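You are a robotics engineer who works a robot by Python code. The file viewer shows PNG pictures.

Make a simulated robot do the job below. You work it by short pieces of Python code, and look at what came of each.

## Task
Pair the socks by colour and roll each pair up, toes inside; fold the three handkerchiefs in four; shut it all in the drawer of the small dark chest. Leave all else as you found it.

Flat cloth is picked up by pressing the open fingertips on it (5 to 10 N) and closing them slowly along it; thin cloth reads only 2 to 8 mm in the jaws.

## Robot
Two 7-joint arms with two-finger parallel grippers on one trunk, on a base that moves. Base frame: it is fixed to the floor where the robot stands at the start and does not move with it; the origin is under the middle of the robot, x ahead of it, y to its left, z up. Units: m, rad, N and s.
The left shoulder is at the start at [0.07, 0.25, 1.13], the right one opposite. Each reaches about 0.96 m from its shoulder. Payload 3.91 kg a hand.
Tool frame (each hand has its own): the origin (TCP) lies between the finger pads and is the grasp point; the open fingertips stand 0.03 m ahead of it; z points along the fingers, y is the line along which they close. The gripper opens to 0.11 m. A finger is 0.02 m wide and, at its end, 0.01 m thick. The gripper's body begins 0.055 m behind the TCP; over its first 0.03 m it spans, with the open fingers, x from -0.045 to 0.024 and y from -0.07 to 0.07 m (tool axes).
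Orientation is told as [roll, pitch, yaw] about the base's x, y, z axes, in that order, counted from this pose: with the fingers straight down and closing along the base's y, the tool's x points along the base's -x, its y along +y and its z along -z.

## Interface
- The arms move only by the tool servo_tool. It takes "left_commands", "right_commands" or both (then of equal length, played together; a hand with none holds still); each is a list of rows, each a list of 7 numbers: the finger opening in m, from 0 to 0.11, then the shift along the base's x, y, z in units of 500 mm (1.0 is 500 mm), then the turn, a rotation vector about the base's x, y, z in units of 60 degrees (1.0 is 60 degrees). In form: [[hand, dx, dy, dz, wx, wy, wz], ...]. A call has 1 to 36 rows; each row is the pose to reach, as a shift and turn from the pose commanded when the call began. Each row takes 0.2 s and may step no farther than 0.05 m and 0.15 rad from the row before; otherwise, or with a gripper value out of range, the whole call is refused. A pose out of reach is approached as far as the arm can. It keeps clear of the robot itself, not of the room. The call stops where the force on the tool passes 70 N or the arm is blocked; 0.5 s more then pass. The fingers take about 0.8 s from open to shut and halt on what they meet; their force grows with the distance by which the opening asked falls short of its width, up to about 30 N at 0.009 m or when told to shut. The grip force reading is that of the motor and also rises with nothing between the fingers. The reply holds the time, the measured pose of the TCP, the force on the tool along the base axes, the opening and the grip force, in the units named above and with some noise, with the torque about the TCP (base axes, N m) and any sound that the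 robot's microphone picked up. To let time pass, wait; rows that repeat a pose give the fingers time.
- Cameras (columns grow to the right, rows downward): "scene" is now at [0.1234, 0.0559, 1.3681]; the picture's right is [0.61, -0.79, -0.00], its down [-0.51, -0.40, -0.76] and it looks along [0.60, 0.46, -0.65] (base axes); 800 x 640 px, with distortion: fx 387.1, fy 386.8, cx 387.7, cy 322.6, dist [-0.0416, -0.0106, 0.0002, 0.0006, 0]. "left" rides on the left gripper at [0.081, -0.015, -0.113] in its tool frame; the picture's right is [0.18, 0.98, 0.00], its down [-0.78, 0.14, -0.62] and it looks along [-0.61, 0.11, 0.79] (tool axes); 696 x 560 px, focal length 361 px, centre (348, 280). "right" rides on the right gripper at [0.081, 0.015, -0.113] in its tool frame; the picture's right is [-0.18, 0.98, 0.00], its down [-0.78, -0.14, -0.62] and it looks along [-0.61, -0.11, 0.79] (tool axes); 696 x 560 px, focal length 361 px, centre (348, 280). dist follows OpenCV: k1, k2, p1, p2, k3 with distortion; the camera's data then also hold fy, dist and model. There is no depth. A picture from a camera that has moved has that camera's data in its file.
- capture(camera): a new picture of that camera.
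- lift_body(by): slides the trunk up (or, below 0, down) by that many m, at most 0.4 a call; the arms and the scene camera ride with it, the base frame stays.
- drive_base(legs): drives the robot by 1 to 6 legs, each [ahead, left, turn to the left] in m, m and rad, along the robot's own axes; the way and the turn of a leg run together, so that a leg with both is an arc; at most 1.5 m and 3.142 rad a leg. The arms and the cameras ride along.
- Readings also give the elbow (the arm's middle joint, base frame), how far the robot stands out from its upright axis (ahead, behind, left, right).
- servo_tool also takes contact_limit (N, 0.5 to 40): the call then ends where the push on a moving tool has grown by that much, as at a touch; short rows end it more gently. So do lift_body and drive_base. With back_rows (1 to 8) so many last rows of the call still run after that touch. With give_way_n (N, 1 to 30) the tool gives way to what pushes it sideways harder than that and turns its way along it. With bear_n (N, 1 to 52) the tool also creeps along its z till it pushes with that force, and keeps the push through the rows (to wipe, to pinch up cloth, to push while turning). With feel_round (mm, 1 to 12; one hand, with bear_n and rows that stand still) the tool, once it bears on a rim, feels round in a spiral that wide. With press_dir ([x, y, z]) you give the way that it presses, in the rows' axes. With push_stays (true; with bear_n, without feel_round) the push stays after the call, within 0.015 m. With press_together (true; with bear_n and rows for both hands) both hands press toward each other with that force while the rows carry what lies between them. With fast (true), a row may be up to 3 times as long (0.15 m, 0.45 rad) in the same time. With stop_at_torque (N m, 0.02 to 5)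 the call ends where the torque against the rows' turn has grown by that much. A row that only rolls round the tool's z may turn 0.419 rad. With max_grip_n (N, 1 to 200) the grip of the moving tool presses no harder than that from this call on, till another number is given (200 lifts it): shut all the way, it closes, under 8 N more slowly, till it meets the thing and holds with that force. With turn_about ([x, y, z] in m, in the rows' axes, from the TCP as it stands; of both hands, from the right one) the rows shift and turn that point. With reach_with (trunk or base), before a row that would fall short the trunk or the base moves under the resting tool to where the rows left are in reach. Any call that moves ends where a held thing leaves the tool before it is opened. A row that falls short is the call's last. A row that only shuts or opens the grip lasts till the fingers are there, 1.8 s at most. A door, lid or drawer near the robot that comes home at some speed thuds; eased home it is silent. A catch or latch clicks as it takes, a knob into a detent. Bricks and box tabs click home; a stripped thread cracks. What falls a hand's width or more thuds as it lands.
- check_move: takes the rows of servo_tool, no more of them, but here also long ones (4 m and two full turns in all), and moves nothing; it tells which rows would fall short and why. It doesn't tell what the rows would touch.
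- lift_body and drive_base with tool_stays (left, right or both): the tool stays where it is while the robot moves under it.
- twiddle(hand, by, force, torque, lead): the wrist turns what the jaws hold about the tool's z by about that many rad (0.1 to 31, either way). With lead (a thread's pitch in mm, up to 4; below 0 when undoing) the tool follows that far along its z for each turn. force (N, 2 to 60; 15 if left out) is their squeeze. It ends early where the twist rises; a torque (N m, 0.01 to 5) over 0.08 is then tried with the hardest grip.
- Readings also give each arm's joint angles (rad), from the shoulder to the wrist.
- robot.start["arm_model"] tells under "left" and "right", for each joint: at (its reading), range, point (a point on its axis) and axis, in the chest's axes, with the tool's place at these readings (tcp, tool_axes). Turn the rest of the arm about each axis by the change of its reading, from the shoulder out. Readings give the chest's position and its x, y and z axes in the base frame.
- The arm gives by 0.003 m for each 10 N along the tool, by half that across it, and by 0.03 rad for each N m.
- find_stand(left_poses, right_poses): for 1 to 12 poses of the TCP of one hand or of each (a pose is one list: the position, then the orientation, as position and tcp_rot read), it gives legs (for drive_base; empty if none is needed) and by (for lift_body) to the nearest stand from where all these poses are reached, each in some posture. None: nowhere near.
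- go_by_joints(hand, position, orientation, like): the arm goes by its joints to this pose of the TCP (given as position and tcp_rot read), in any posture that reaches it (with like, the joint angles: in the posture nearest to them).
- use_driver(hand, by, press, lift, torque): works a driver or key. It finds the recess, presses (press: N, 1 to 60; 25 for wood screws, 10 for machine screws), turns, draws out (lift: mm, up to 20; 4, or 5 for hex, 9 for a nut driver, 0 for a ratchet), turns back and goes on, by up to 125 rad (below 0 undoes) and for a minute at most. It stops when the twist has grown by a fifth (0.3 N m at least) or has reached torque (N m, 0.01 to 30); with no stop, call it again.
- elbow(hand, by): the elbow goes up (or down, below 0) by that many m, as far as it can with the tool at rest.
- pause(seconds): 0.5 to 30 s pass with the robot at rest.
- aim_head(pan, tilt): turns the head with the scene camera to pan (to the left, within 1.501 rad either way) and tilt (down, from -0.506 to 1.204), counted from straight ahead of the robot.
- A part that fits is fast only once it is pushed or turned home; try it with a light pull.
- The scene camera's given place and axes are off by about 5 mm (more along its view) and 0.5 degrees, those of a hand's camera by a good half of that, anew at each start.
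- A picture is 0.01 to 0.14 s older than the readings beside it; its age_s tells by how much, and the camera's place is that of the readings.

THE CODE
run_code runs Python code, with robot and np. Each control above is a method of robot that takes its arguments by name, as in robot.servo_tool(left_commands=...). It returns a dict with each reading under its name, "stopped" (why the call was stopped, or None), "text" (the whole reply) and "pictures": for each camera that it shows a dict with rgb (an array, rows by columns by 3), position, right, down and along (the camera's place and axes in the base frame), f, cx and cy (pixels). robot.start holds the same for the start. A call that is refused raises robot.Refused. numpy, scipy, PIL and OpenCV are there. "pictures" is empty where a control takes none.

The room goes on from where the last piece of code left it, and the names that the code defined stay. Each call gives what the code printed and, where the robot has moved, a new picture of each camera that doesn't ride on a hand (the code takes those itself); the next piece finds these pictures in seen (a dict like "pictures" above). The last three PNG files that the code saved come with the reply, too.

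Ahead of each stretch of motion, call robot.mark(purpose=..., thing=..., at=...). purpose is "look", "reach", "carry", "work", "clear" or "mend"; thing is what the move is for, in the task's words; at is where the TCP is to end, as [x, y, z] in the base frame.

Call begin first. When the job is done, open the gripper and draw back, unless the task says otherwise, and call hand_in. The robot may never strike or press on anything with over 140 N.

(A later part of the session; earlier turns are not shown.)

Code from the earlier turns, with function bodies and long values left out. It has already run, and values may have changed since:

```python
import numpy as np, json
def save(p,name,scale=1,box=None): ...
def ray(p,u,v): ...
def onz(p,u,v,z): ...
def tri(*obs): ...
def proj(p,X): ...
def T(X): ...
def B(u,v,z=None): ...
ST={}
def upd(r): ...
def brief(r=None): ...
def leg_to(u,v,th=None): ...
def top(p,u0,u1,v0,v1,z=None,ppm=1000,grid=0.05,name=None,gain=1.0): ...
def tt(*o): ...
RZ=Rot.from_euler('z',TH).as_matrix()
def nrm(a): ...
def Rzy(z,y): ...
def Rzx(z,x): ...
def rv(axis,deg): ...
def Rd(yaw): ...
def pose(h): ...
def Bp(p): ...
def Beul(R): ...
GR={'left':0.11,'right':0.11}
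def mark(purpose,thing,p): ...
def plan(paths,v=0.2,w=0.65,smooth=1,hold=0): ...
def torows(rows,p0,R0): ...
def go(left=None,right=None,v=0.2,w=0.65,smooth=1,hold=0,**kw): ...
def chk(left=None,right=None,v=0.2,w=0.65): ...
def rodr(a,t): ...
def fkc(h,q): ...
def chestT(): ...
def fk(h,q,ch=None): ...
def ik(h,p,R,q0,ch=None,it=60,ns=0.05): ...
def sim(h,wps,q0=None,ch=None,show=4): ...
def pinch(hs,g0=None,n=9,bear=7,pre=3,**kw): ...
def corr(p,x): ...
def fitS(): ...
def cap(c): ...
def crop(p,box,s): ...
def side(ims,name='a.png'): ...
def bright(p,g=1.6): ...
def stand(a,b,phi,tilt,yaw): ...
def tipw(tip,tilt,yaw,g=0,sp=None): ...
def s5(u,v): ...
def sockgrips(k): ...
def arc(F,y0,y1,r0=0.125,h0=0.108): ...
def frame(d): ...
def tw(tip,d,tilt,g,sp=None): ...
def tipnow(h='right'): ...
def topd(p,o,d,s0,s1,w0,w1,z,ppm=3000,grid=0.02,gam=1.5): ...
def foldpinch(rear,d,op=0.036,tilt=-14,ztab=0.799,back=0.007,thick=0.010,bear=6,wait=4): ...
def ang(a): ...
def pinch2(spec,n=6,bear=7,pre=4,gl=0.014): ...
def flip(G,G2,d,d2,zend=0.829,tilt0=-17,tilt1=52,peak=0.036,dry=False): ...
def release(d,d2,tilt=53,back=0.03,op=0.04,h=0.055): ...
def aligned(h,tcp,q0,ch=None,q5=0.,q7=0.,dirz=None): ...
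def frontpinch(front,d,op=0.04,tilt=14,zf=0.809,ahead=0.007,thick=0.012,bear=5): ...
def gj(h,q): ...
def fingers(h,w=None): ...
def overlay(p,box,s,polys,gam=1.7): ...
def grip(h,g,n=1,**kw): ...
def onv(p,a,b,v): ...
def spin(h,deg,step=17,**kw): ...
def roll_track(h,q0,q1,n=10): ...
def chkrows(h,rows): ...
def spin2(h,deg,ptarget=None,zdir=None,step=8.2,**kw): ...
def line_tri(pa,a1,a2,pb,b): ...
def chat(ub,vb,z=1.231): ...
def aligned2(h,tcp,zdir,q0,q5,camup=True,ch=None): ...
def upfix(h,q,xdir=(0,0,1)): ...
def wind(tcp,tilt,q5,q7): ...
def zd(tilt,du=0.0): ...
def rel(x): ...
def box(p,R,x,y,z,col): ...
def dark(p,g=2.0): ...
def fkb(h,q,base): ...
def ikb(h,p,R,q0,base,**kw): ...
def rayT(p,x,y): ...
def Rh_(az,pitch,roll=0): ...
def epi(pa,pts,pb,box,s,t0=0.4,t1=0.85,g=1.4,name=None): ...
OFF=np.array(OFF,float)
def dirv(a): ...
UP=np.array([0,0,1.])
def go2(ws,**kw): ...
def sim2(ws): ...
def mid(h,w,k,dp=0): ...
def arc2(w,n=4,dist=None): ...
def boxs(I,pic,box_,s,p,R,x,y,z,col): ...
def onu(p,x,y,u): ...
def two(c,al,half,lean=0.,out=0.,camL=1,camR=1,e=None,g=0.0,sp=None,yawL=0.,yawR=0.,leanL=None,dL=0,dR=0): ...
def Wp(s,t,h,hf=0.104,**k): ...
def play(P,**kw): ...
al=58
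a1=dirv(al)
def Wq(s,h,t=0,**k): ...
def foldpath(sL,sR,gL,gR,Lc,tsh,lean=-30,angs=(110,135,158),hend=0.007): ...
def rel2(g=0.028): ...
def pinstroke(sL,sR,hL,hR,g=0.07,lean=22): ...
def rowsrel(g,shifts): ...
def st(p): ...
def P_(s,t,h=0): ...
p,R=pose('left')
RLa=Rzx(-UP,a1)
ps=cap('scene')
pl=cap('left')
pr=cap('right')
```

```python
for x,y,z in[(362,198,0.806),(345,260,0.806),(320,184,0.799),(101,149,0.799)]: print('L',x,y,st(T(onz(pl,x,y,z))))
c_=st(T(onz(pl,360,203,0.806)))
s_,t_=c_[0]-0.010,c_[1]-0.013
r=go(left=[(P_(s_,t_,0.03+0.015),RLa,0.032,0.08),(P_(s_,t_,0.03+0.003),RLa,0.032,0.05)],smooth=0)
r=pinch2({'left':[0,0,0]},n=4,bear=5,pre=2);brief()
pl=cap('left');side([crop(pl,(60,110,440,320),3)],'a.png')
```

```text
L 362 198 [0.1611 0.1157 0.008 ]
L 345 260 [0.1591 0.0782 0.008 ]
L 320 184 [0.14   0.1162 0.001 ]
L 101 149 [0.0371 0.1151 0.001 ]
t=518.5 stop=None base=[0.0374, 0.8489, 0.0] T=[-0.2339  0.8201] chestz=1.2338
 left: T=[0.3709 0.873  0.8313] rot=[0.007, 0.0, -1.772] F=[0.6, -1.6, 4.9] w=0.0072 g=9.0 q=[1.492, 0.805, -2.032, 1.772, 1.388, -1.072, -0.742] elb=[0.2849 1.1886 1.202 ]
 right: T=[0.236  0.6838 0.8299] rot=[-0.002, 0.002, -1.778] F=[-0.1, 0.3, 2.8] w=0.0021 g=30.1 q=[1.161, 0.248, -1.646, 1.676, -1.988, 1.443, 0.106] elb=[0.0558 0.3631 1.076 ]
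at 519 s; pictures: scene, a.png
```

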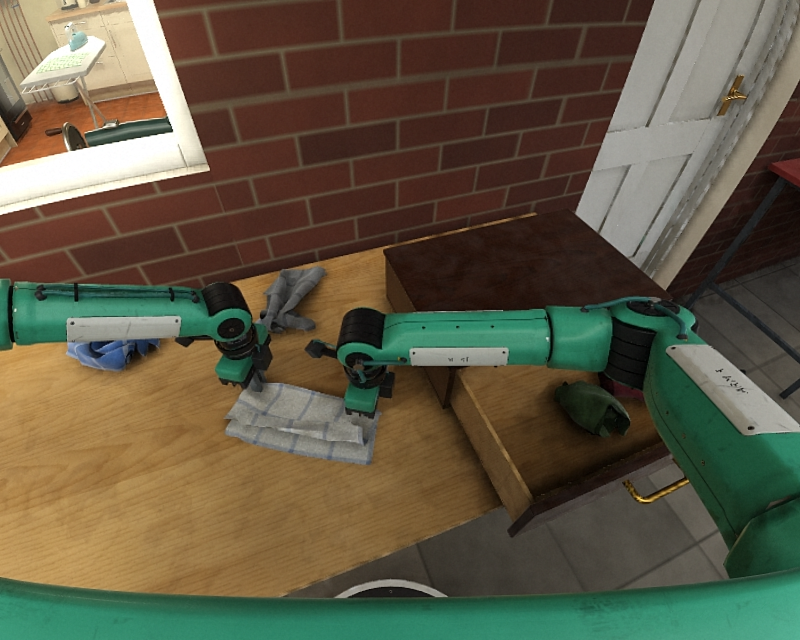

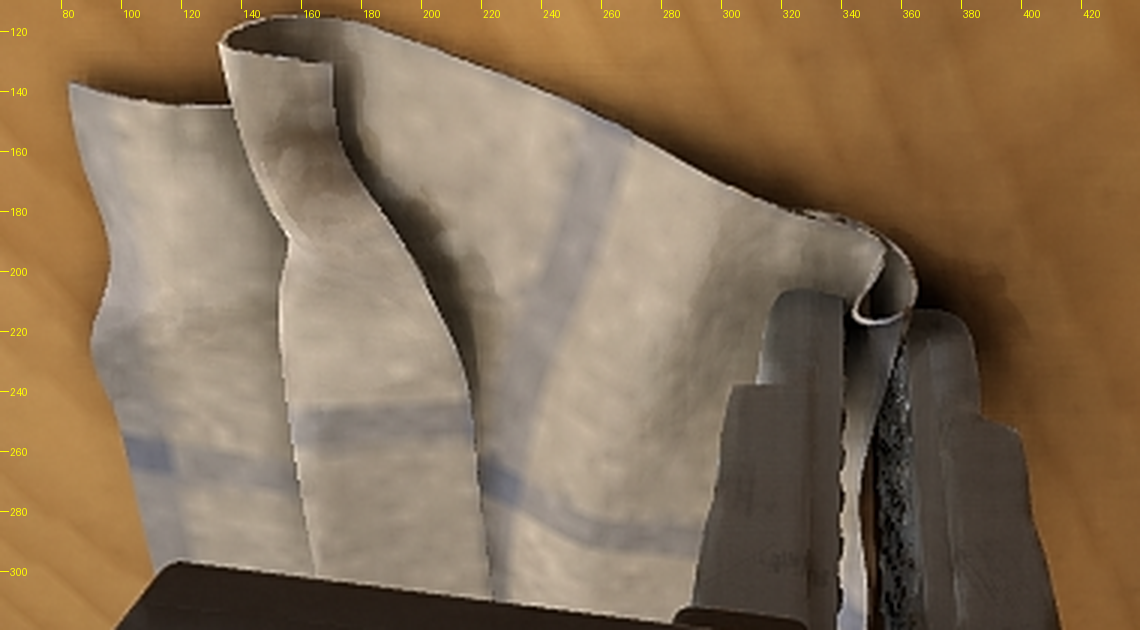

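```python
r=grip('left',0.0,1);print(ST['left_width'],ST['left_gripper_force'])
print(st(tipnow('left')+OFF),st(tipnow('right')),np.linalg.norm(tipnow('left')+OFF-tipnow('right')))
```

```text
0.0072 9.1
[0.1447 0.0903 0.0053] [ 0.1376 -0.1335  0.0019] 0.2239695765485332
at 519 s; pictures: scene
```

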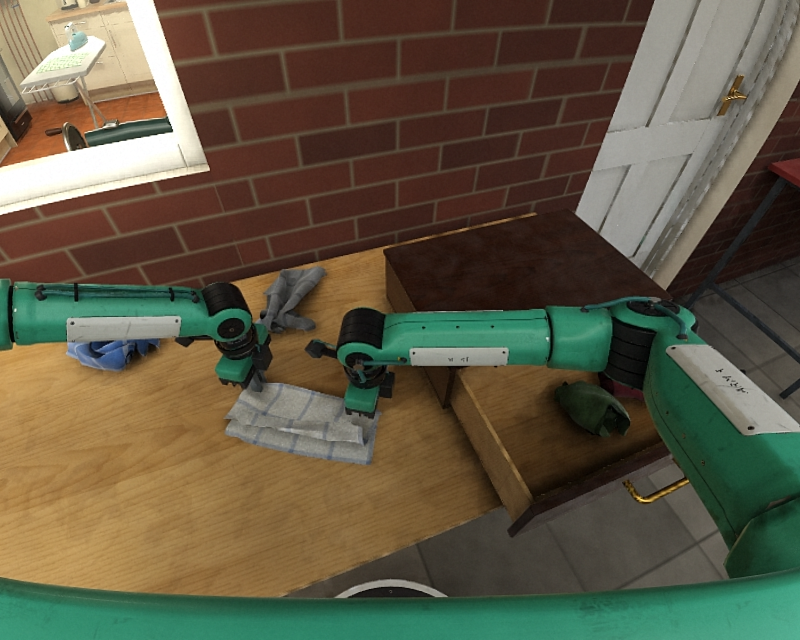

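```python
r=go(left=[(pose('left')[0]+0.002*UP,None,0.0,0.01)],smooth=0,hold=2,max_grip_n=26);brief()
pl=cap('left');side([crop(pl,(60,110,440,320),3)],'a.png')
```

```text
t=519.5 stop=None base=[0.0374, 0.8489, 0.002] T=[-0.2339  0.8201] chestz=1.2336
 left: T=[0.37   0.8736 0.8325] rot=[0.005, -0.005, -1.773] F=[-1.3, -2.7, 5.6] w=0.0021 g=30.1 q=[1.492, 0.808, -2.03, 1.775, 1.393, -1.072, -0.749] elb=[0.2845 1.1898 1.2018]
 right: T=[0.236  0.684  0.8299] rot=[-0.002, 0.004, -1.778] F=[0.4, 1.3, 2.3] w=0.0021 g=29.8 q=[1.161, 0.248, -1.646, 1.676, -1.99, 1.442, 0.106] elb=[0.0558 0.3631 1.076 ]
at 520 s; pictures: scene, a.png
```

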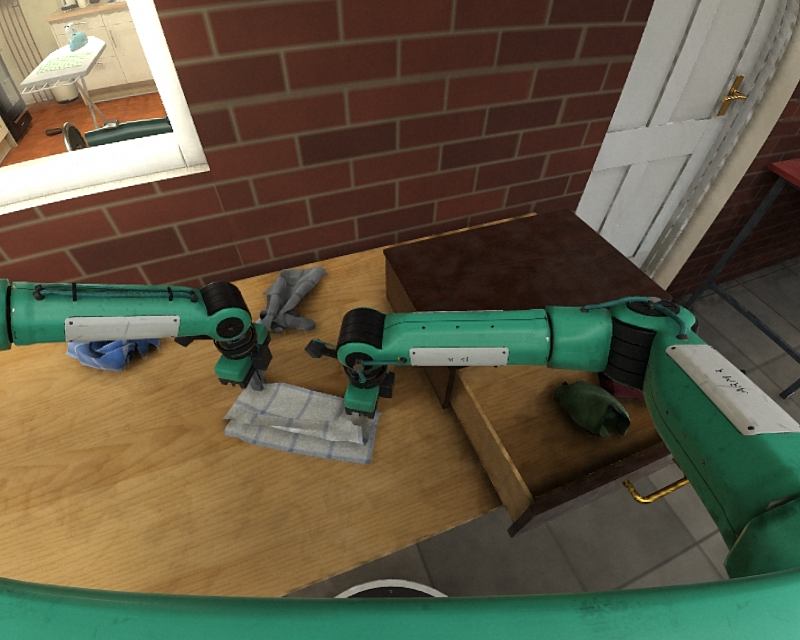

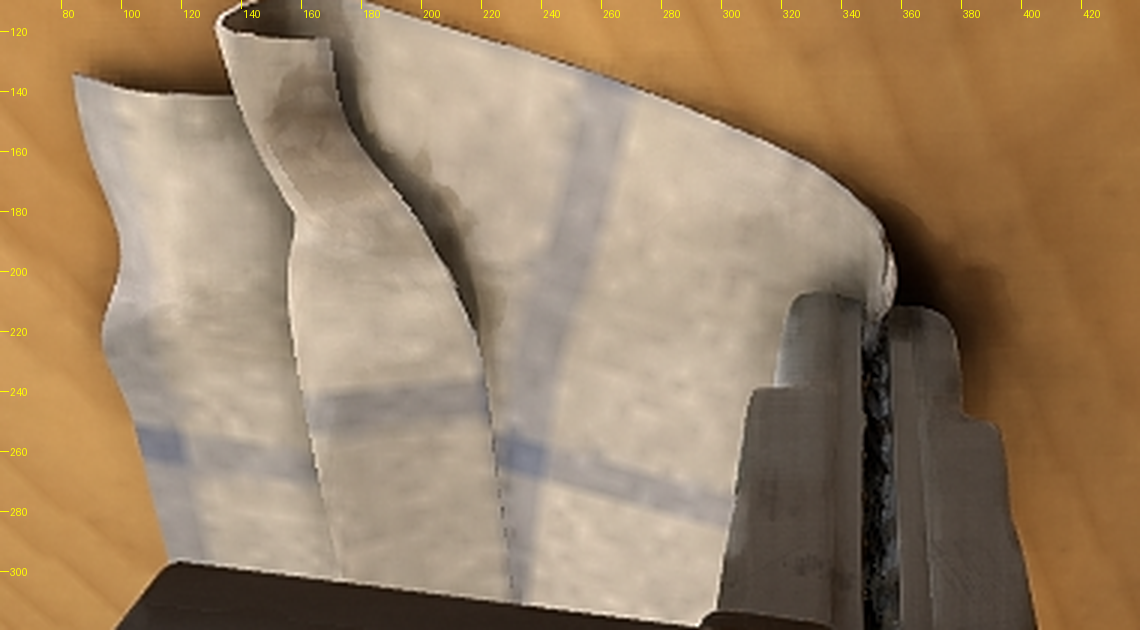

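```python
cc=(tipnow('left')+OFF+tipnow('right'))/2;print(st(cc));hf=0.111
K=dict(camL=1,camR=1)
w1=two(P_(0.135,-0.021,0.04),al,hf,**K);w2=two(P_(0.16,-0.021,0.16),al,hf,**K)
mark('mend','white handkerchief',w2['right'][0])
r=go2([w1,w2],v=0.13);brief()
ps=cap('scene');pl=cap('left');pr=cap('right')
side([crop(ps,(180,290,400,470),5)],'a.png');side([pl['rgb'],pr['rgb']],'b.png')
```

```text
[ 0.1406 -0.0215  0.0042]
t=521.7 stop=None base=[0.0374, 0.8489, 0.0] T=[-0.2339  0.8201] chestz=1.2325
 left: T=[0.3853 0.8658 0.9847] rot=[0.0, 0.004, -1.776] F=[-0.1, -0.5, -0.6] w=0.0021 g=29.5 q=[1.724, 0.862, -1.918, 1.861, 1.595, -1.323, -0.798] elb=[0.2743 1.2098 1.2681]
 right: T=[0.2563 0.6726 0.9878] rot=[-0.002, 0.0, -1.777] F=[0.1, 0.1, -0.4] w=0.0021 g=30.3 q=[1.368, 0.265, -1.477, 1.763, -1.758, 1.644, 0.115] elb=[0.0754 0.3473 1.156 ]
at 524 s; pictures: scene, a.png, b.png
```

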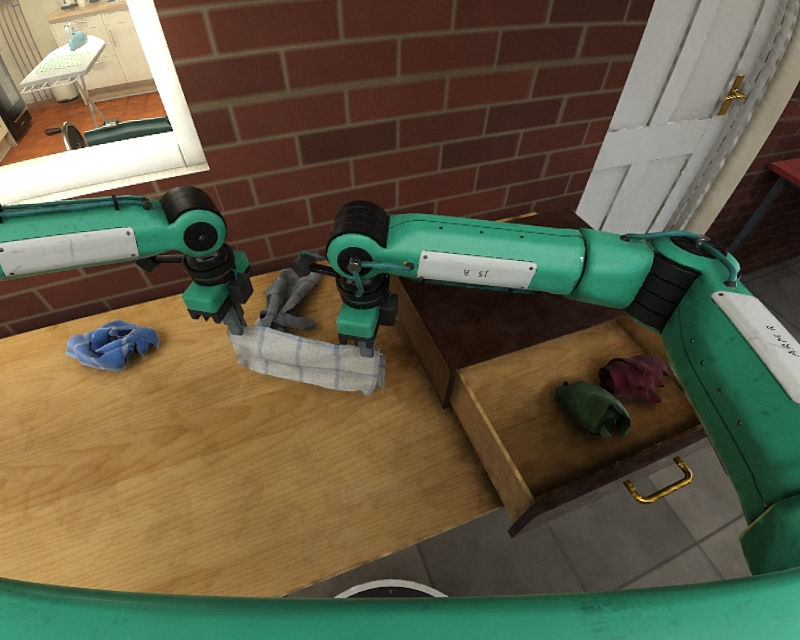

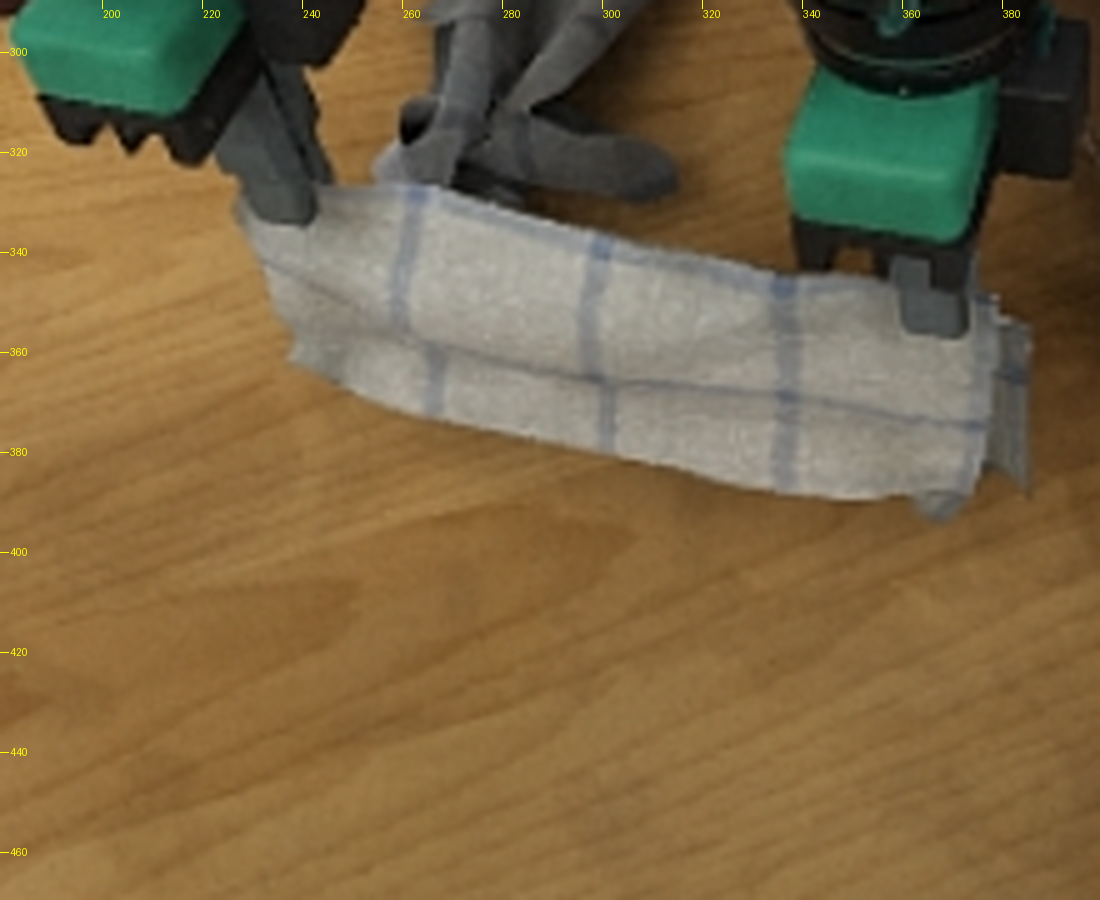

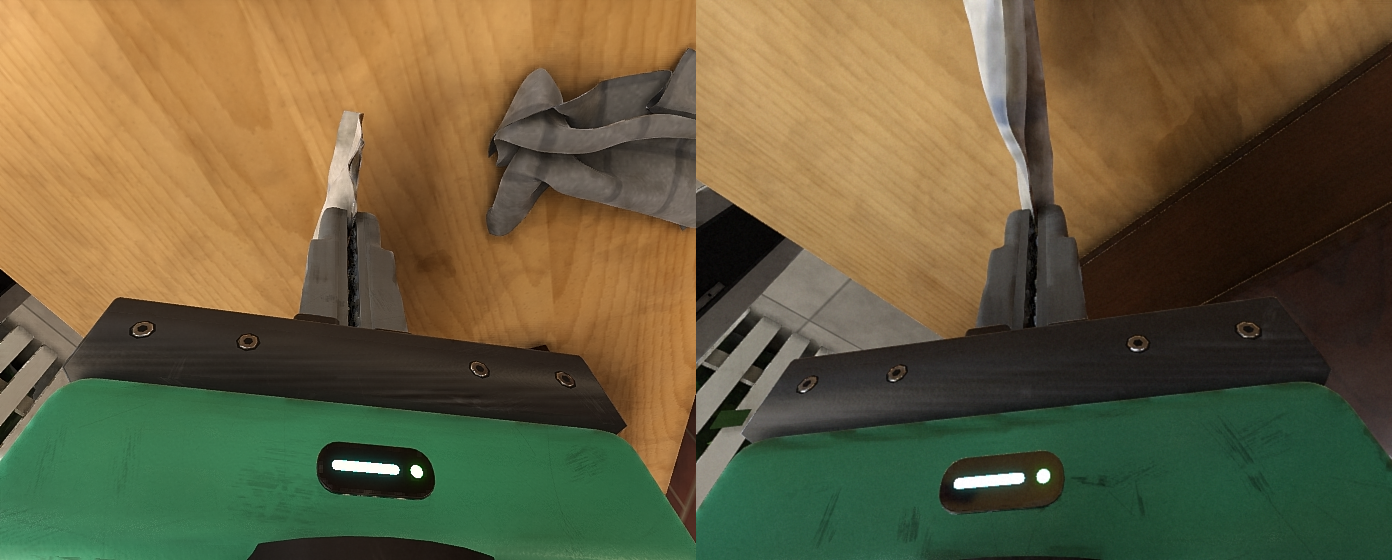

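```python
t0=-0.021
ws=[two(P_(s,t0,h),al,hf,lean=ln,**K) for s,h,ln in[(0.185,0.14,0),(0.155,0.108,-6),(0.11,0.064,-13),(0.07,0.033,-19),(0.04,0.017,-22),(0.02,0.011,-22)]]
mark('work','white handkerchief',ws[-1]['right'][0])
r=go2(ws,v=0.11);brief()
ps=cap('scene');pl=cap('left');pr=cap('right')
side([crop(ps,(170,350,400,510),5)],'a.png');side([pl['rgb'],pr['rgb']],'b.png')
```

```text
t=527.1 stop=None base=[0.0374, 0.8489, 0.0] T=[-0.2339  0.8201] chestz=1.2322
 left: T=[0.2554 0.9446 0.8348] rot=[0.382, -0.002, -1.775] F=[0.8, -0.7, 0.7] w=0.0021 g=29.7 q=[1.356, 1.162, -2.098, 2.293, 0.565, -0.974, -0.269] elb=[0.2017 1.3098 1.186 ]
 right: T=[0.1269 0.7536 0.8368] rot=[0.389, -0.002, -1.779] F=[0.0, 0.3, -0.6] w=0.0021 g=30.1 q=[1.143, 0.077, -1.873, 2.004, -2.41, 1.71, 0.649] elb=[0.0802 0.4243 1.061 ]
at 527 s; pictures: scene, a.png, b.png
```

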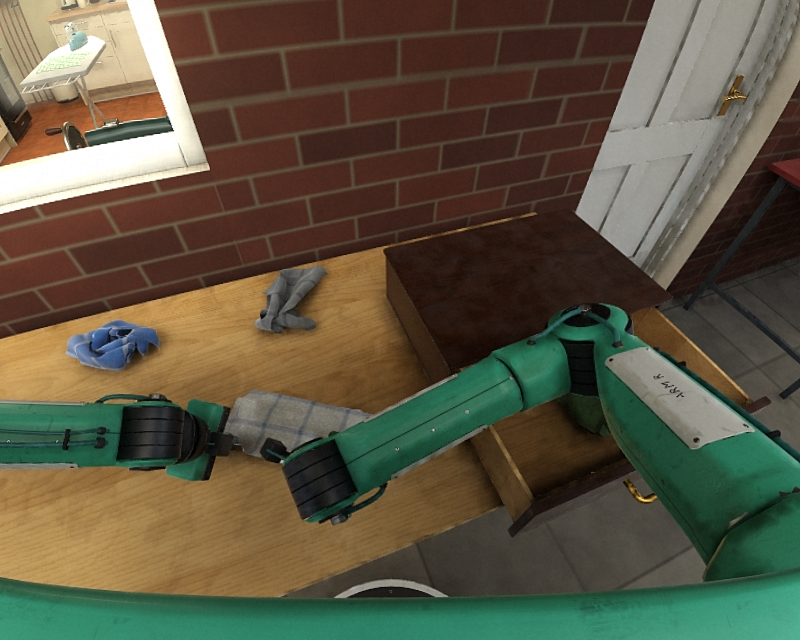

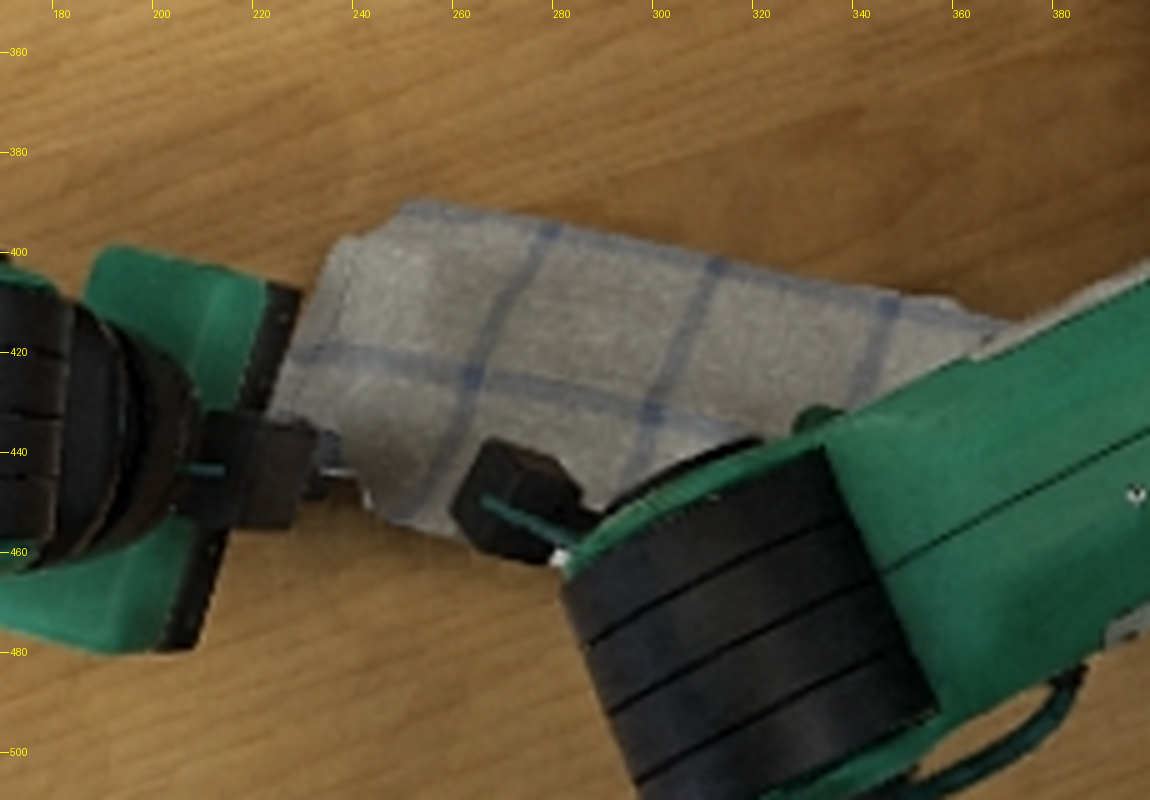

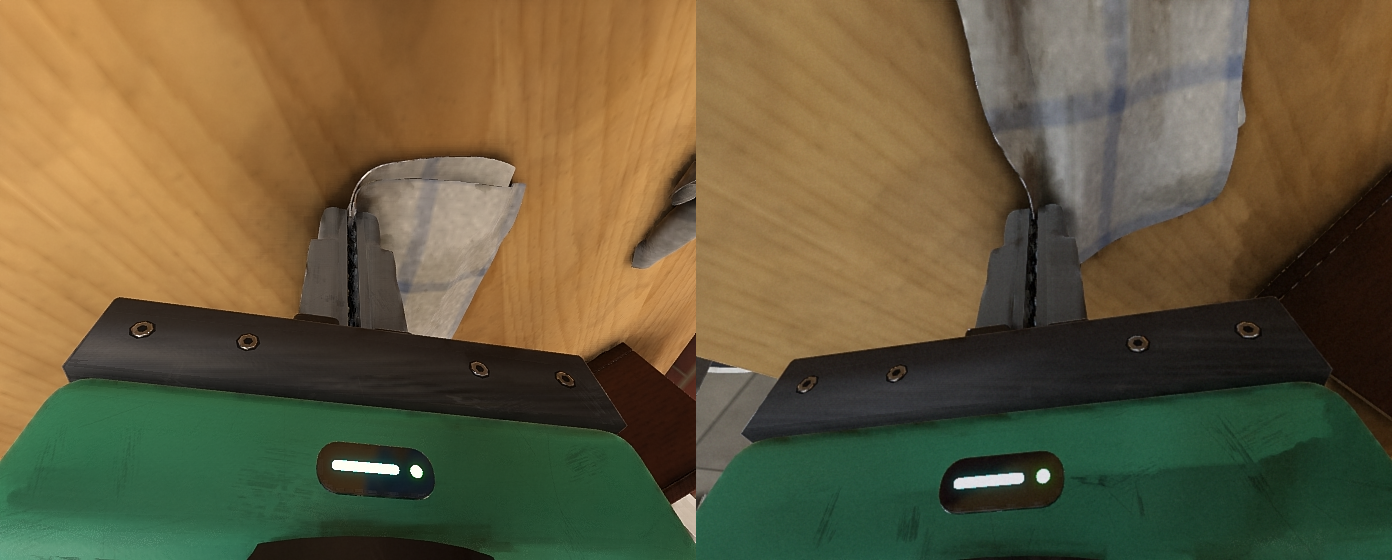

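```python
K2=dict(camL=1,camR=-1,out=13)
wf=two(P_(0.075,-0.021,0.05),al+90,0.05,g=0.045,**K2)
wm=two(P_(0.07,-0.021,0.065),al+90,0.055,g=0.045,dL=0.075*a1,dR=-0.075*a1,**K2)
ws=rel2(0.026)+[wm]
sim2(ws+[wf])
mark('clear','white handkerchief',wm['right'][0])
r=go2(ws);brief()
ps=cap('scene');pl=cap('left');pr=cap('right')
side([top(ps,0.05,0.42,0.66,1.06,z=0.8,ppm=2000)],'a.png');side([pl['rgb'],pr['rgb']],'b.png')
```

```text
left
   [0.255 0.945 0.84 ] q [ 1.32  1.18 -2.05  2.29  0.59 -0.98 -0.3 ] err 0.000 0.00 elb [0.2  1.31 1.18]
   [0.255 0.945 0.851] q [ 1.3   1.2  -1.99  2.31  0.62 -1.01 -0.33] err 0.000 0.00 elb [0.19 1.32 1.18]
   [0.243 0.953 0.888] q [ 1.33  1.27 -1.94  2.41  0.69 -1.07 -0.38] err 0.000 0.00 elb [0.17 1.34 1.19]
   [0.236 0.914 0.89 ] q [ 1.03  1.12 -1.51  2.35  0.9  -1.32  1.09] err 0.000 0.00 elb [0.2  1.3  1.13]
   [0.205 0.846 0.875] q [ 1.    0.89 -1.53  2.32  0.82 -1.45  1.25] err 0.000 0.00 elb [0.23 1.23 1.09]
right
   [0.127 0.754 0.842] q [ 1.18  0.06 -1.89  2.   -2.37  1.69  0.67] err 0.000 0.00 elb [0.09 0.43 1.07]
   [0.126 0.754 0.853] q [ 1.23  0.05 -1.9   2.02 -2.33  1.68  0.7 ] err 0.000 0.00 elb [0.1  0.43 1.09]
   [0.114 0.762 0.89 ] q [ 1.3   0.02 -1.87  2.08 -2.24  1.72  0.76] err 0.000 0.00 elb [0.11 0.44 1.12]
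   [0.251 0.719 0.892] q [ 1.31  0.16 -1.65  1.55 -1.6   1.44  1.59] err 0.000 0.00 elb [0.09 0.39 1.13]
   [0.291 0.782 0.877] q [ 1.3  -0.04 -1.67  1.3  -1.58  1.42  1.54] err 0.000 0.00 elb [0.12 0.46 1.12]
t=531.5 stop=None base=[0.0374, 0.8489, 0.002] T=[-0.2339  0.8201] chestz=1.2312
 left: T=[0.2361 0.9143 0.8896] rot=[-0.002, -0.225, -0.208] F=[0.3, -0.5, 0.2] w=0.0444 g=0.1 q=[1.279, 1.114, -1.791, 2.36, 0.911, -1.237, 1.168] elb=[0.2123 1.2954 1.1719]
 right: T=[0.2505 0.7185 0.8918] rot=[0.002, -0.223, 2.932] F=[-0.3, 0.0, -0.1] w=0.0438 g=0.0 q=[1.105, 0.157, -1.393, 1.566, -1.813, 1.66, 1.574] elb=[0.0661 0.3966 1.0559]
at 531 s; pictures: scene, a.png, b.png
```

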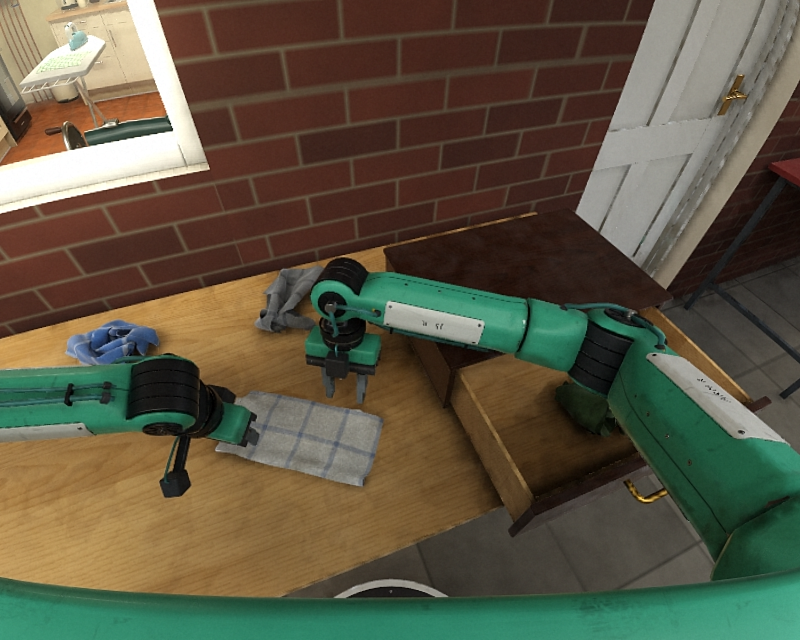

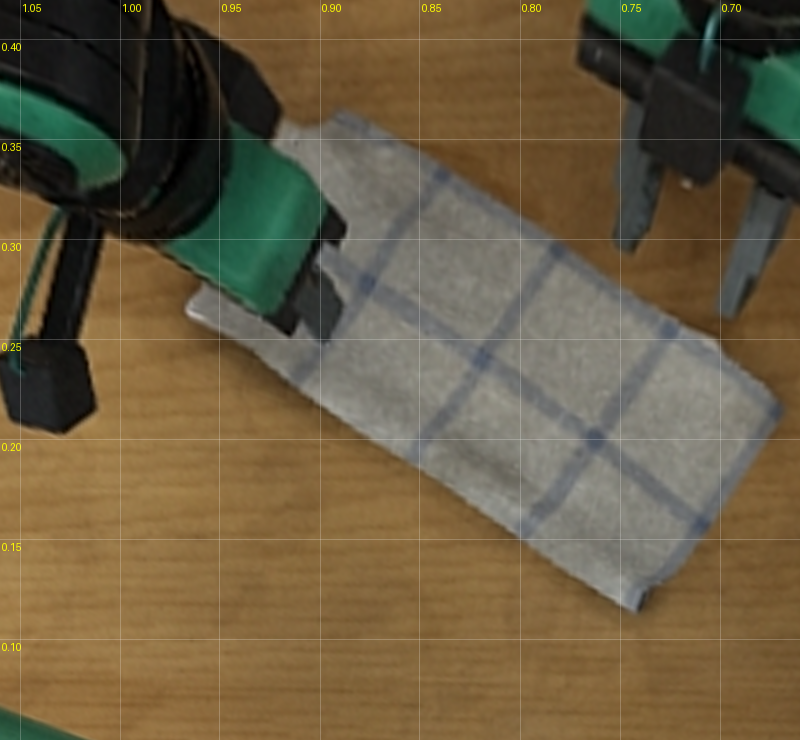

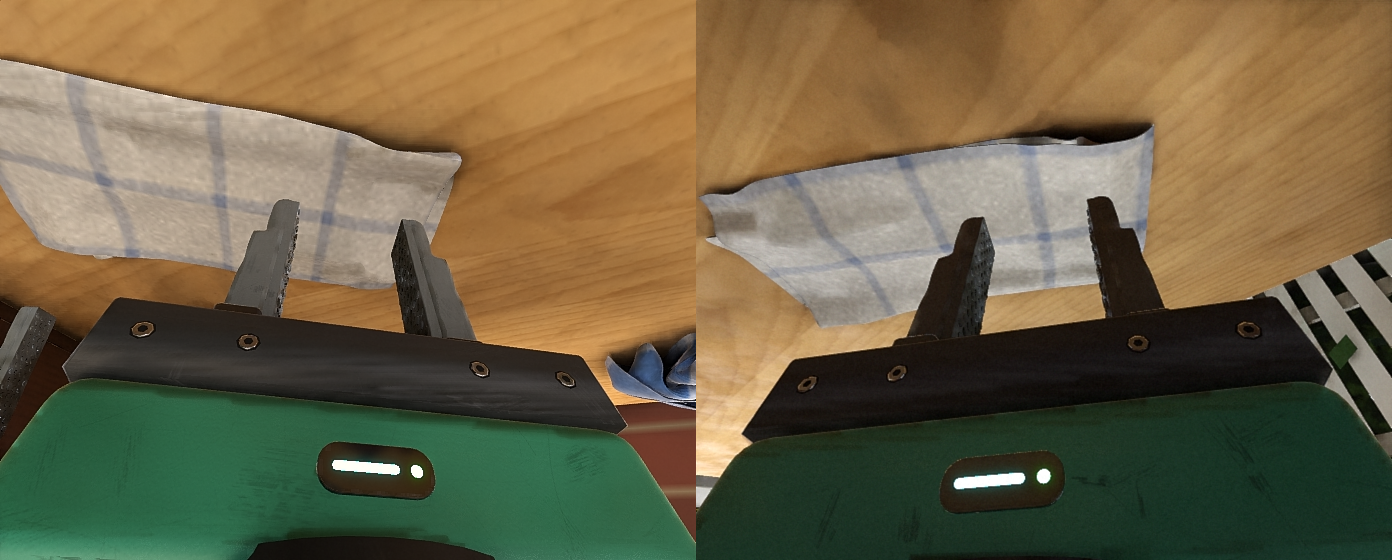

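```python
for n,x,y,z in[('mid crease',219,105,0.805),('left crease end',461,155,0.806),('mid hem',227,267,0.801),('q',100,178,0.802),('c',224,201,0.802),('hem right corner',42,245,0.803)]: print('L',n,st(T(onz(pl,x,y,z))))
for n,x,y,z in[('mid hem',202,156,0.802),('right corner',458,124,0.812),('left corner top',3,198,0.803),('left corner low',10,238,0.801),('c',243,248,0.802),('crease right',440,270,0.805),('crease left',125,326,0.805)]: print('R',n,st(T(onz(pr,x,y,z))))
side([crop(pr,(0,100,480,340),3)],'a.png')
```

```text
L mid crease [ 0.0051 -0.0077  0.007 ]
L left crease end [0.0072 0.1185 0.008 ]
L mid hem [ 0.1351 -0.0159  0.003 ]
L q [ 0.066  -0.0851  0.004 ]
L c [ 0.0686 -0.0118  0.004 ]
L hem right corner [ 0.1373 -0.149   0.005 ]
R mid hem [ 0.1396 -0.0217  0.004 ]
R right corner [ 0.1359 -0.1581  0.014 ]
R left corner top [0.1381 0.104  0.005 ]
R left corner low [0.1087 0.1305 0.003 ]
R c [ 0.0675 -0.0151  0.004 ]
R crease right [ 0.0152 -0.1528  0.007 ]
R crease left [0.0011 0.1217 0.007 ]
at 531 s; pictures: a.png
```

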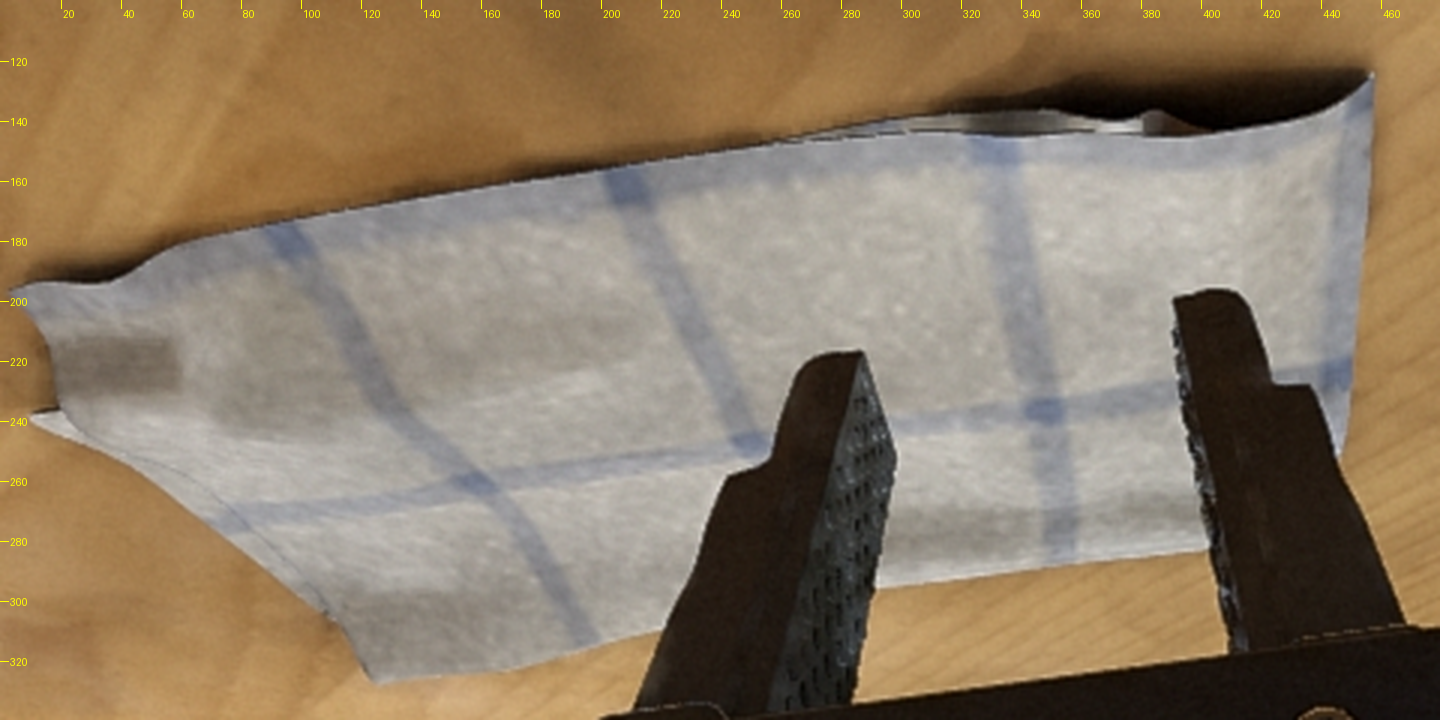

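```python
side([crop({'rgb':np.clip(pr['rgb']*1.7,0,255)},(290,110,470,170),8)],'a.png');side([crop(ps,(335,395,395,495),9),crop(pl,(0,190,150,280),6)],'b.png')
```

```text
at 531 s; pictures: a.png, b.png
```

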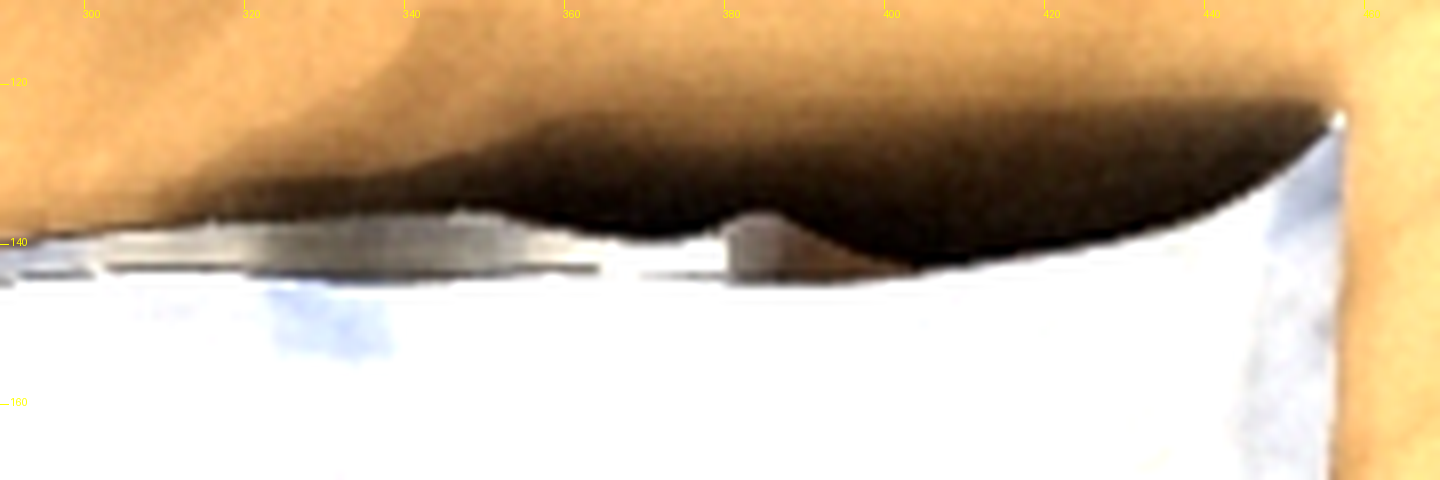

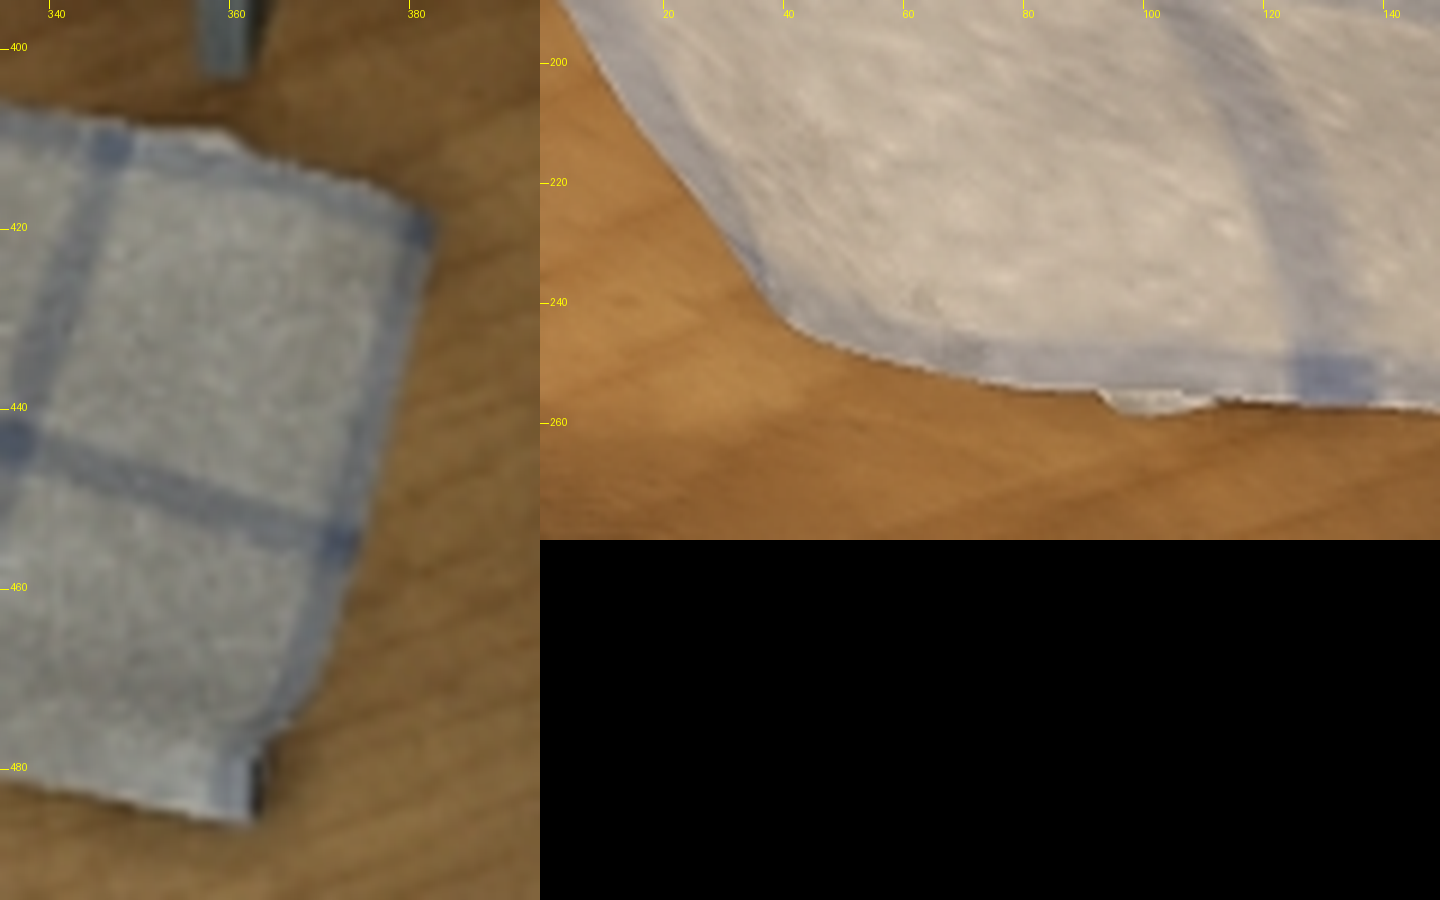

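```python
def w2f(h,g=0.045): 
    return two(P_(0.0665,-0.0205,h),al+90,0.0495,g=g,**K2)
w=w2f(0.03);w_=w2f(0.009)
for h in w_: print(h,st(w_[h][0]+0.03*w_[h][1][:,2]))
mark('reach','white handkerchief',w_['right'][0])
r=go2([w,{h:w_[h]+(0.05,) for h in w_}],v=0.15);brief()
pl=cap('left');pr=cap('right');side([pl['rgb'],pr['rgb']],'b.png')
```

```text
left [ 0.0243 -0.0124  0.007 ]
right [ 0.116  -0.0205  0.009 ]
t=533.1 stop=None base=[0.0374, 0.8489, 0.0] T=[-0.2339  0.8201] chestz=1.2308
 left: T=[0.1985 0.8497 0.8341] rot=[0.002, -0.225, -0.209] F=[0.2, -0.1, -0.1] w=0.0444 g=0.1 q=[1.175, 0.86, -1.848, 2.288, 0.749, -1.286, 1.389] elb=[0.2553 1.2156 1.1198]
 right: T=[0.2835 0.7879 0.836 ] rot=[0.002, -0.232, 2.937] F=[-0.3, -0.4, -0.3] w=0.0438 g=0.0 q=[1.065, -0.044, -1.452, 1.283, -1.866, 1.567, 1.501] elb=[0.0863 0.4754 1.04  ]
at 533 s; pictures: scene, b.png
```

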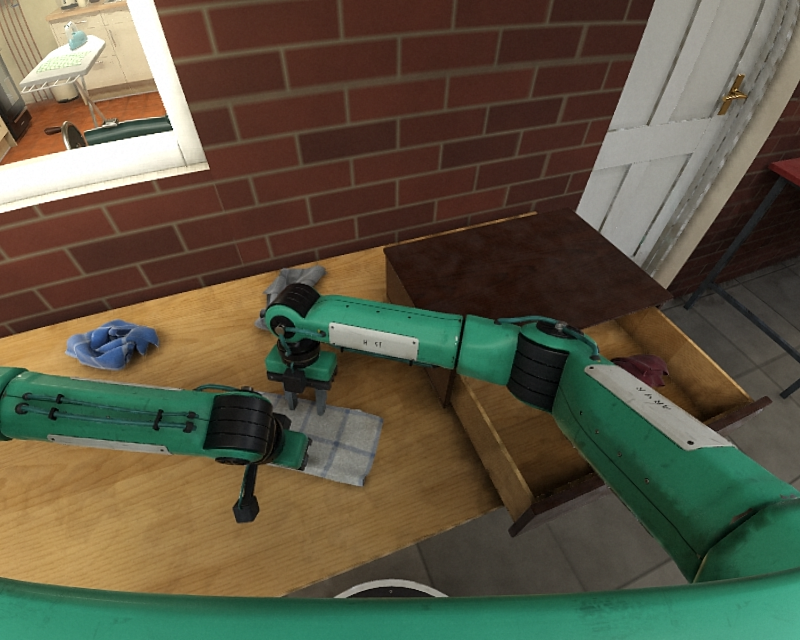

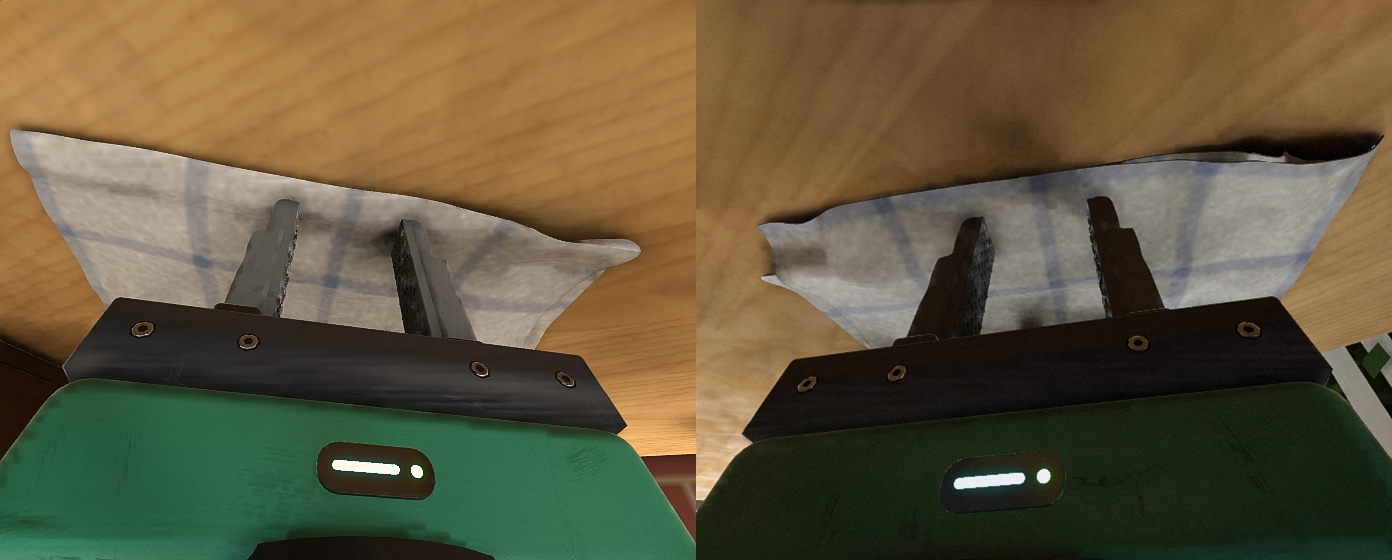

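```python
def pinch2(spec,n=6,bear=7,pre=4,gl=0.014,**kw):
    args={}
    for h,d in spec.items():
        g=GR[h];d=RZ@np.array(d,float)/0.5
        gs=[g]*pre+list(np.linspace(g,gl,n+1)[1:])+[0,0,0]
        ks=[0]*pre+list(np.linspace(0,0.85,n+1)[1:])+[1,1,1]
        args[h+'_commands']=[[float(x)]+(d*k).tolist()+[0,0,0] for x,k in zip(gs,ks)];GR[h]=0.0
    r=upd(robot.servo_tool(**args,bear_n=bear,**kw))
    if r['stopped']: print('STOP',r['stopped'])
    return r
r=pinch2({'left':[0,0,0],'right':[0,0,0]},n=6,bear=7,pre=4,press_dir=[0,0,-1]);brief()
pl=cap('left');pr=cap('right');side([pl['rgb'],pr['rgb']],'b.png')
```

```text
t=537.5 stop=None base=[0.0374, 0.8489, 0.0] T=[-0.2339  0.8201] chestz=1.2309
 left: T=[0.1976 0.8494 0.8303] rot=[0.005, -0.23, -0.211] F=[0.2, -1.3, 6.7] w=0.0027 g=29.7 q=[1.162, 0.859, -1.848, 2.283, 0.731, -1.285, 1.389] elb=[0.2541 1.2149 1.1159]
 right: T=[0.2843 0.788  0.8308] rot=[0.003, -0.225, 2.937] F=[-0.6, -0.4, 7.2] w=0.0111 g=22.2 q=[1.061, -0.049, -1.459, 1.269, -1.873, 1.559, 1.494] elb=[0.0861 0.4776 1.0391]
at 538 s; pictures: scene, b.png
```

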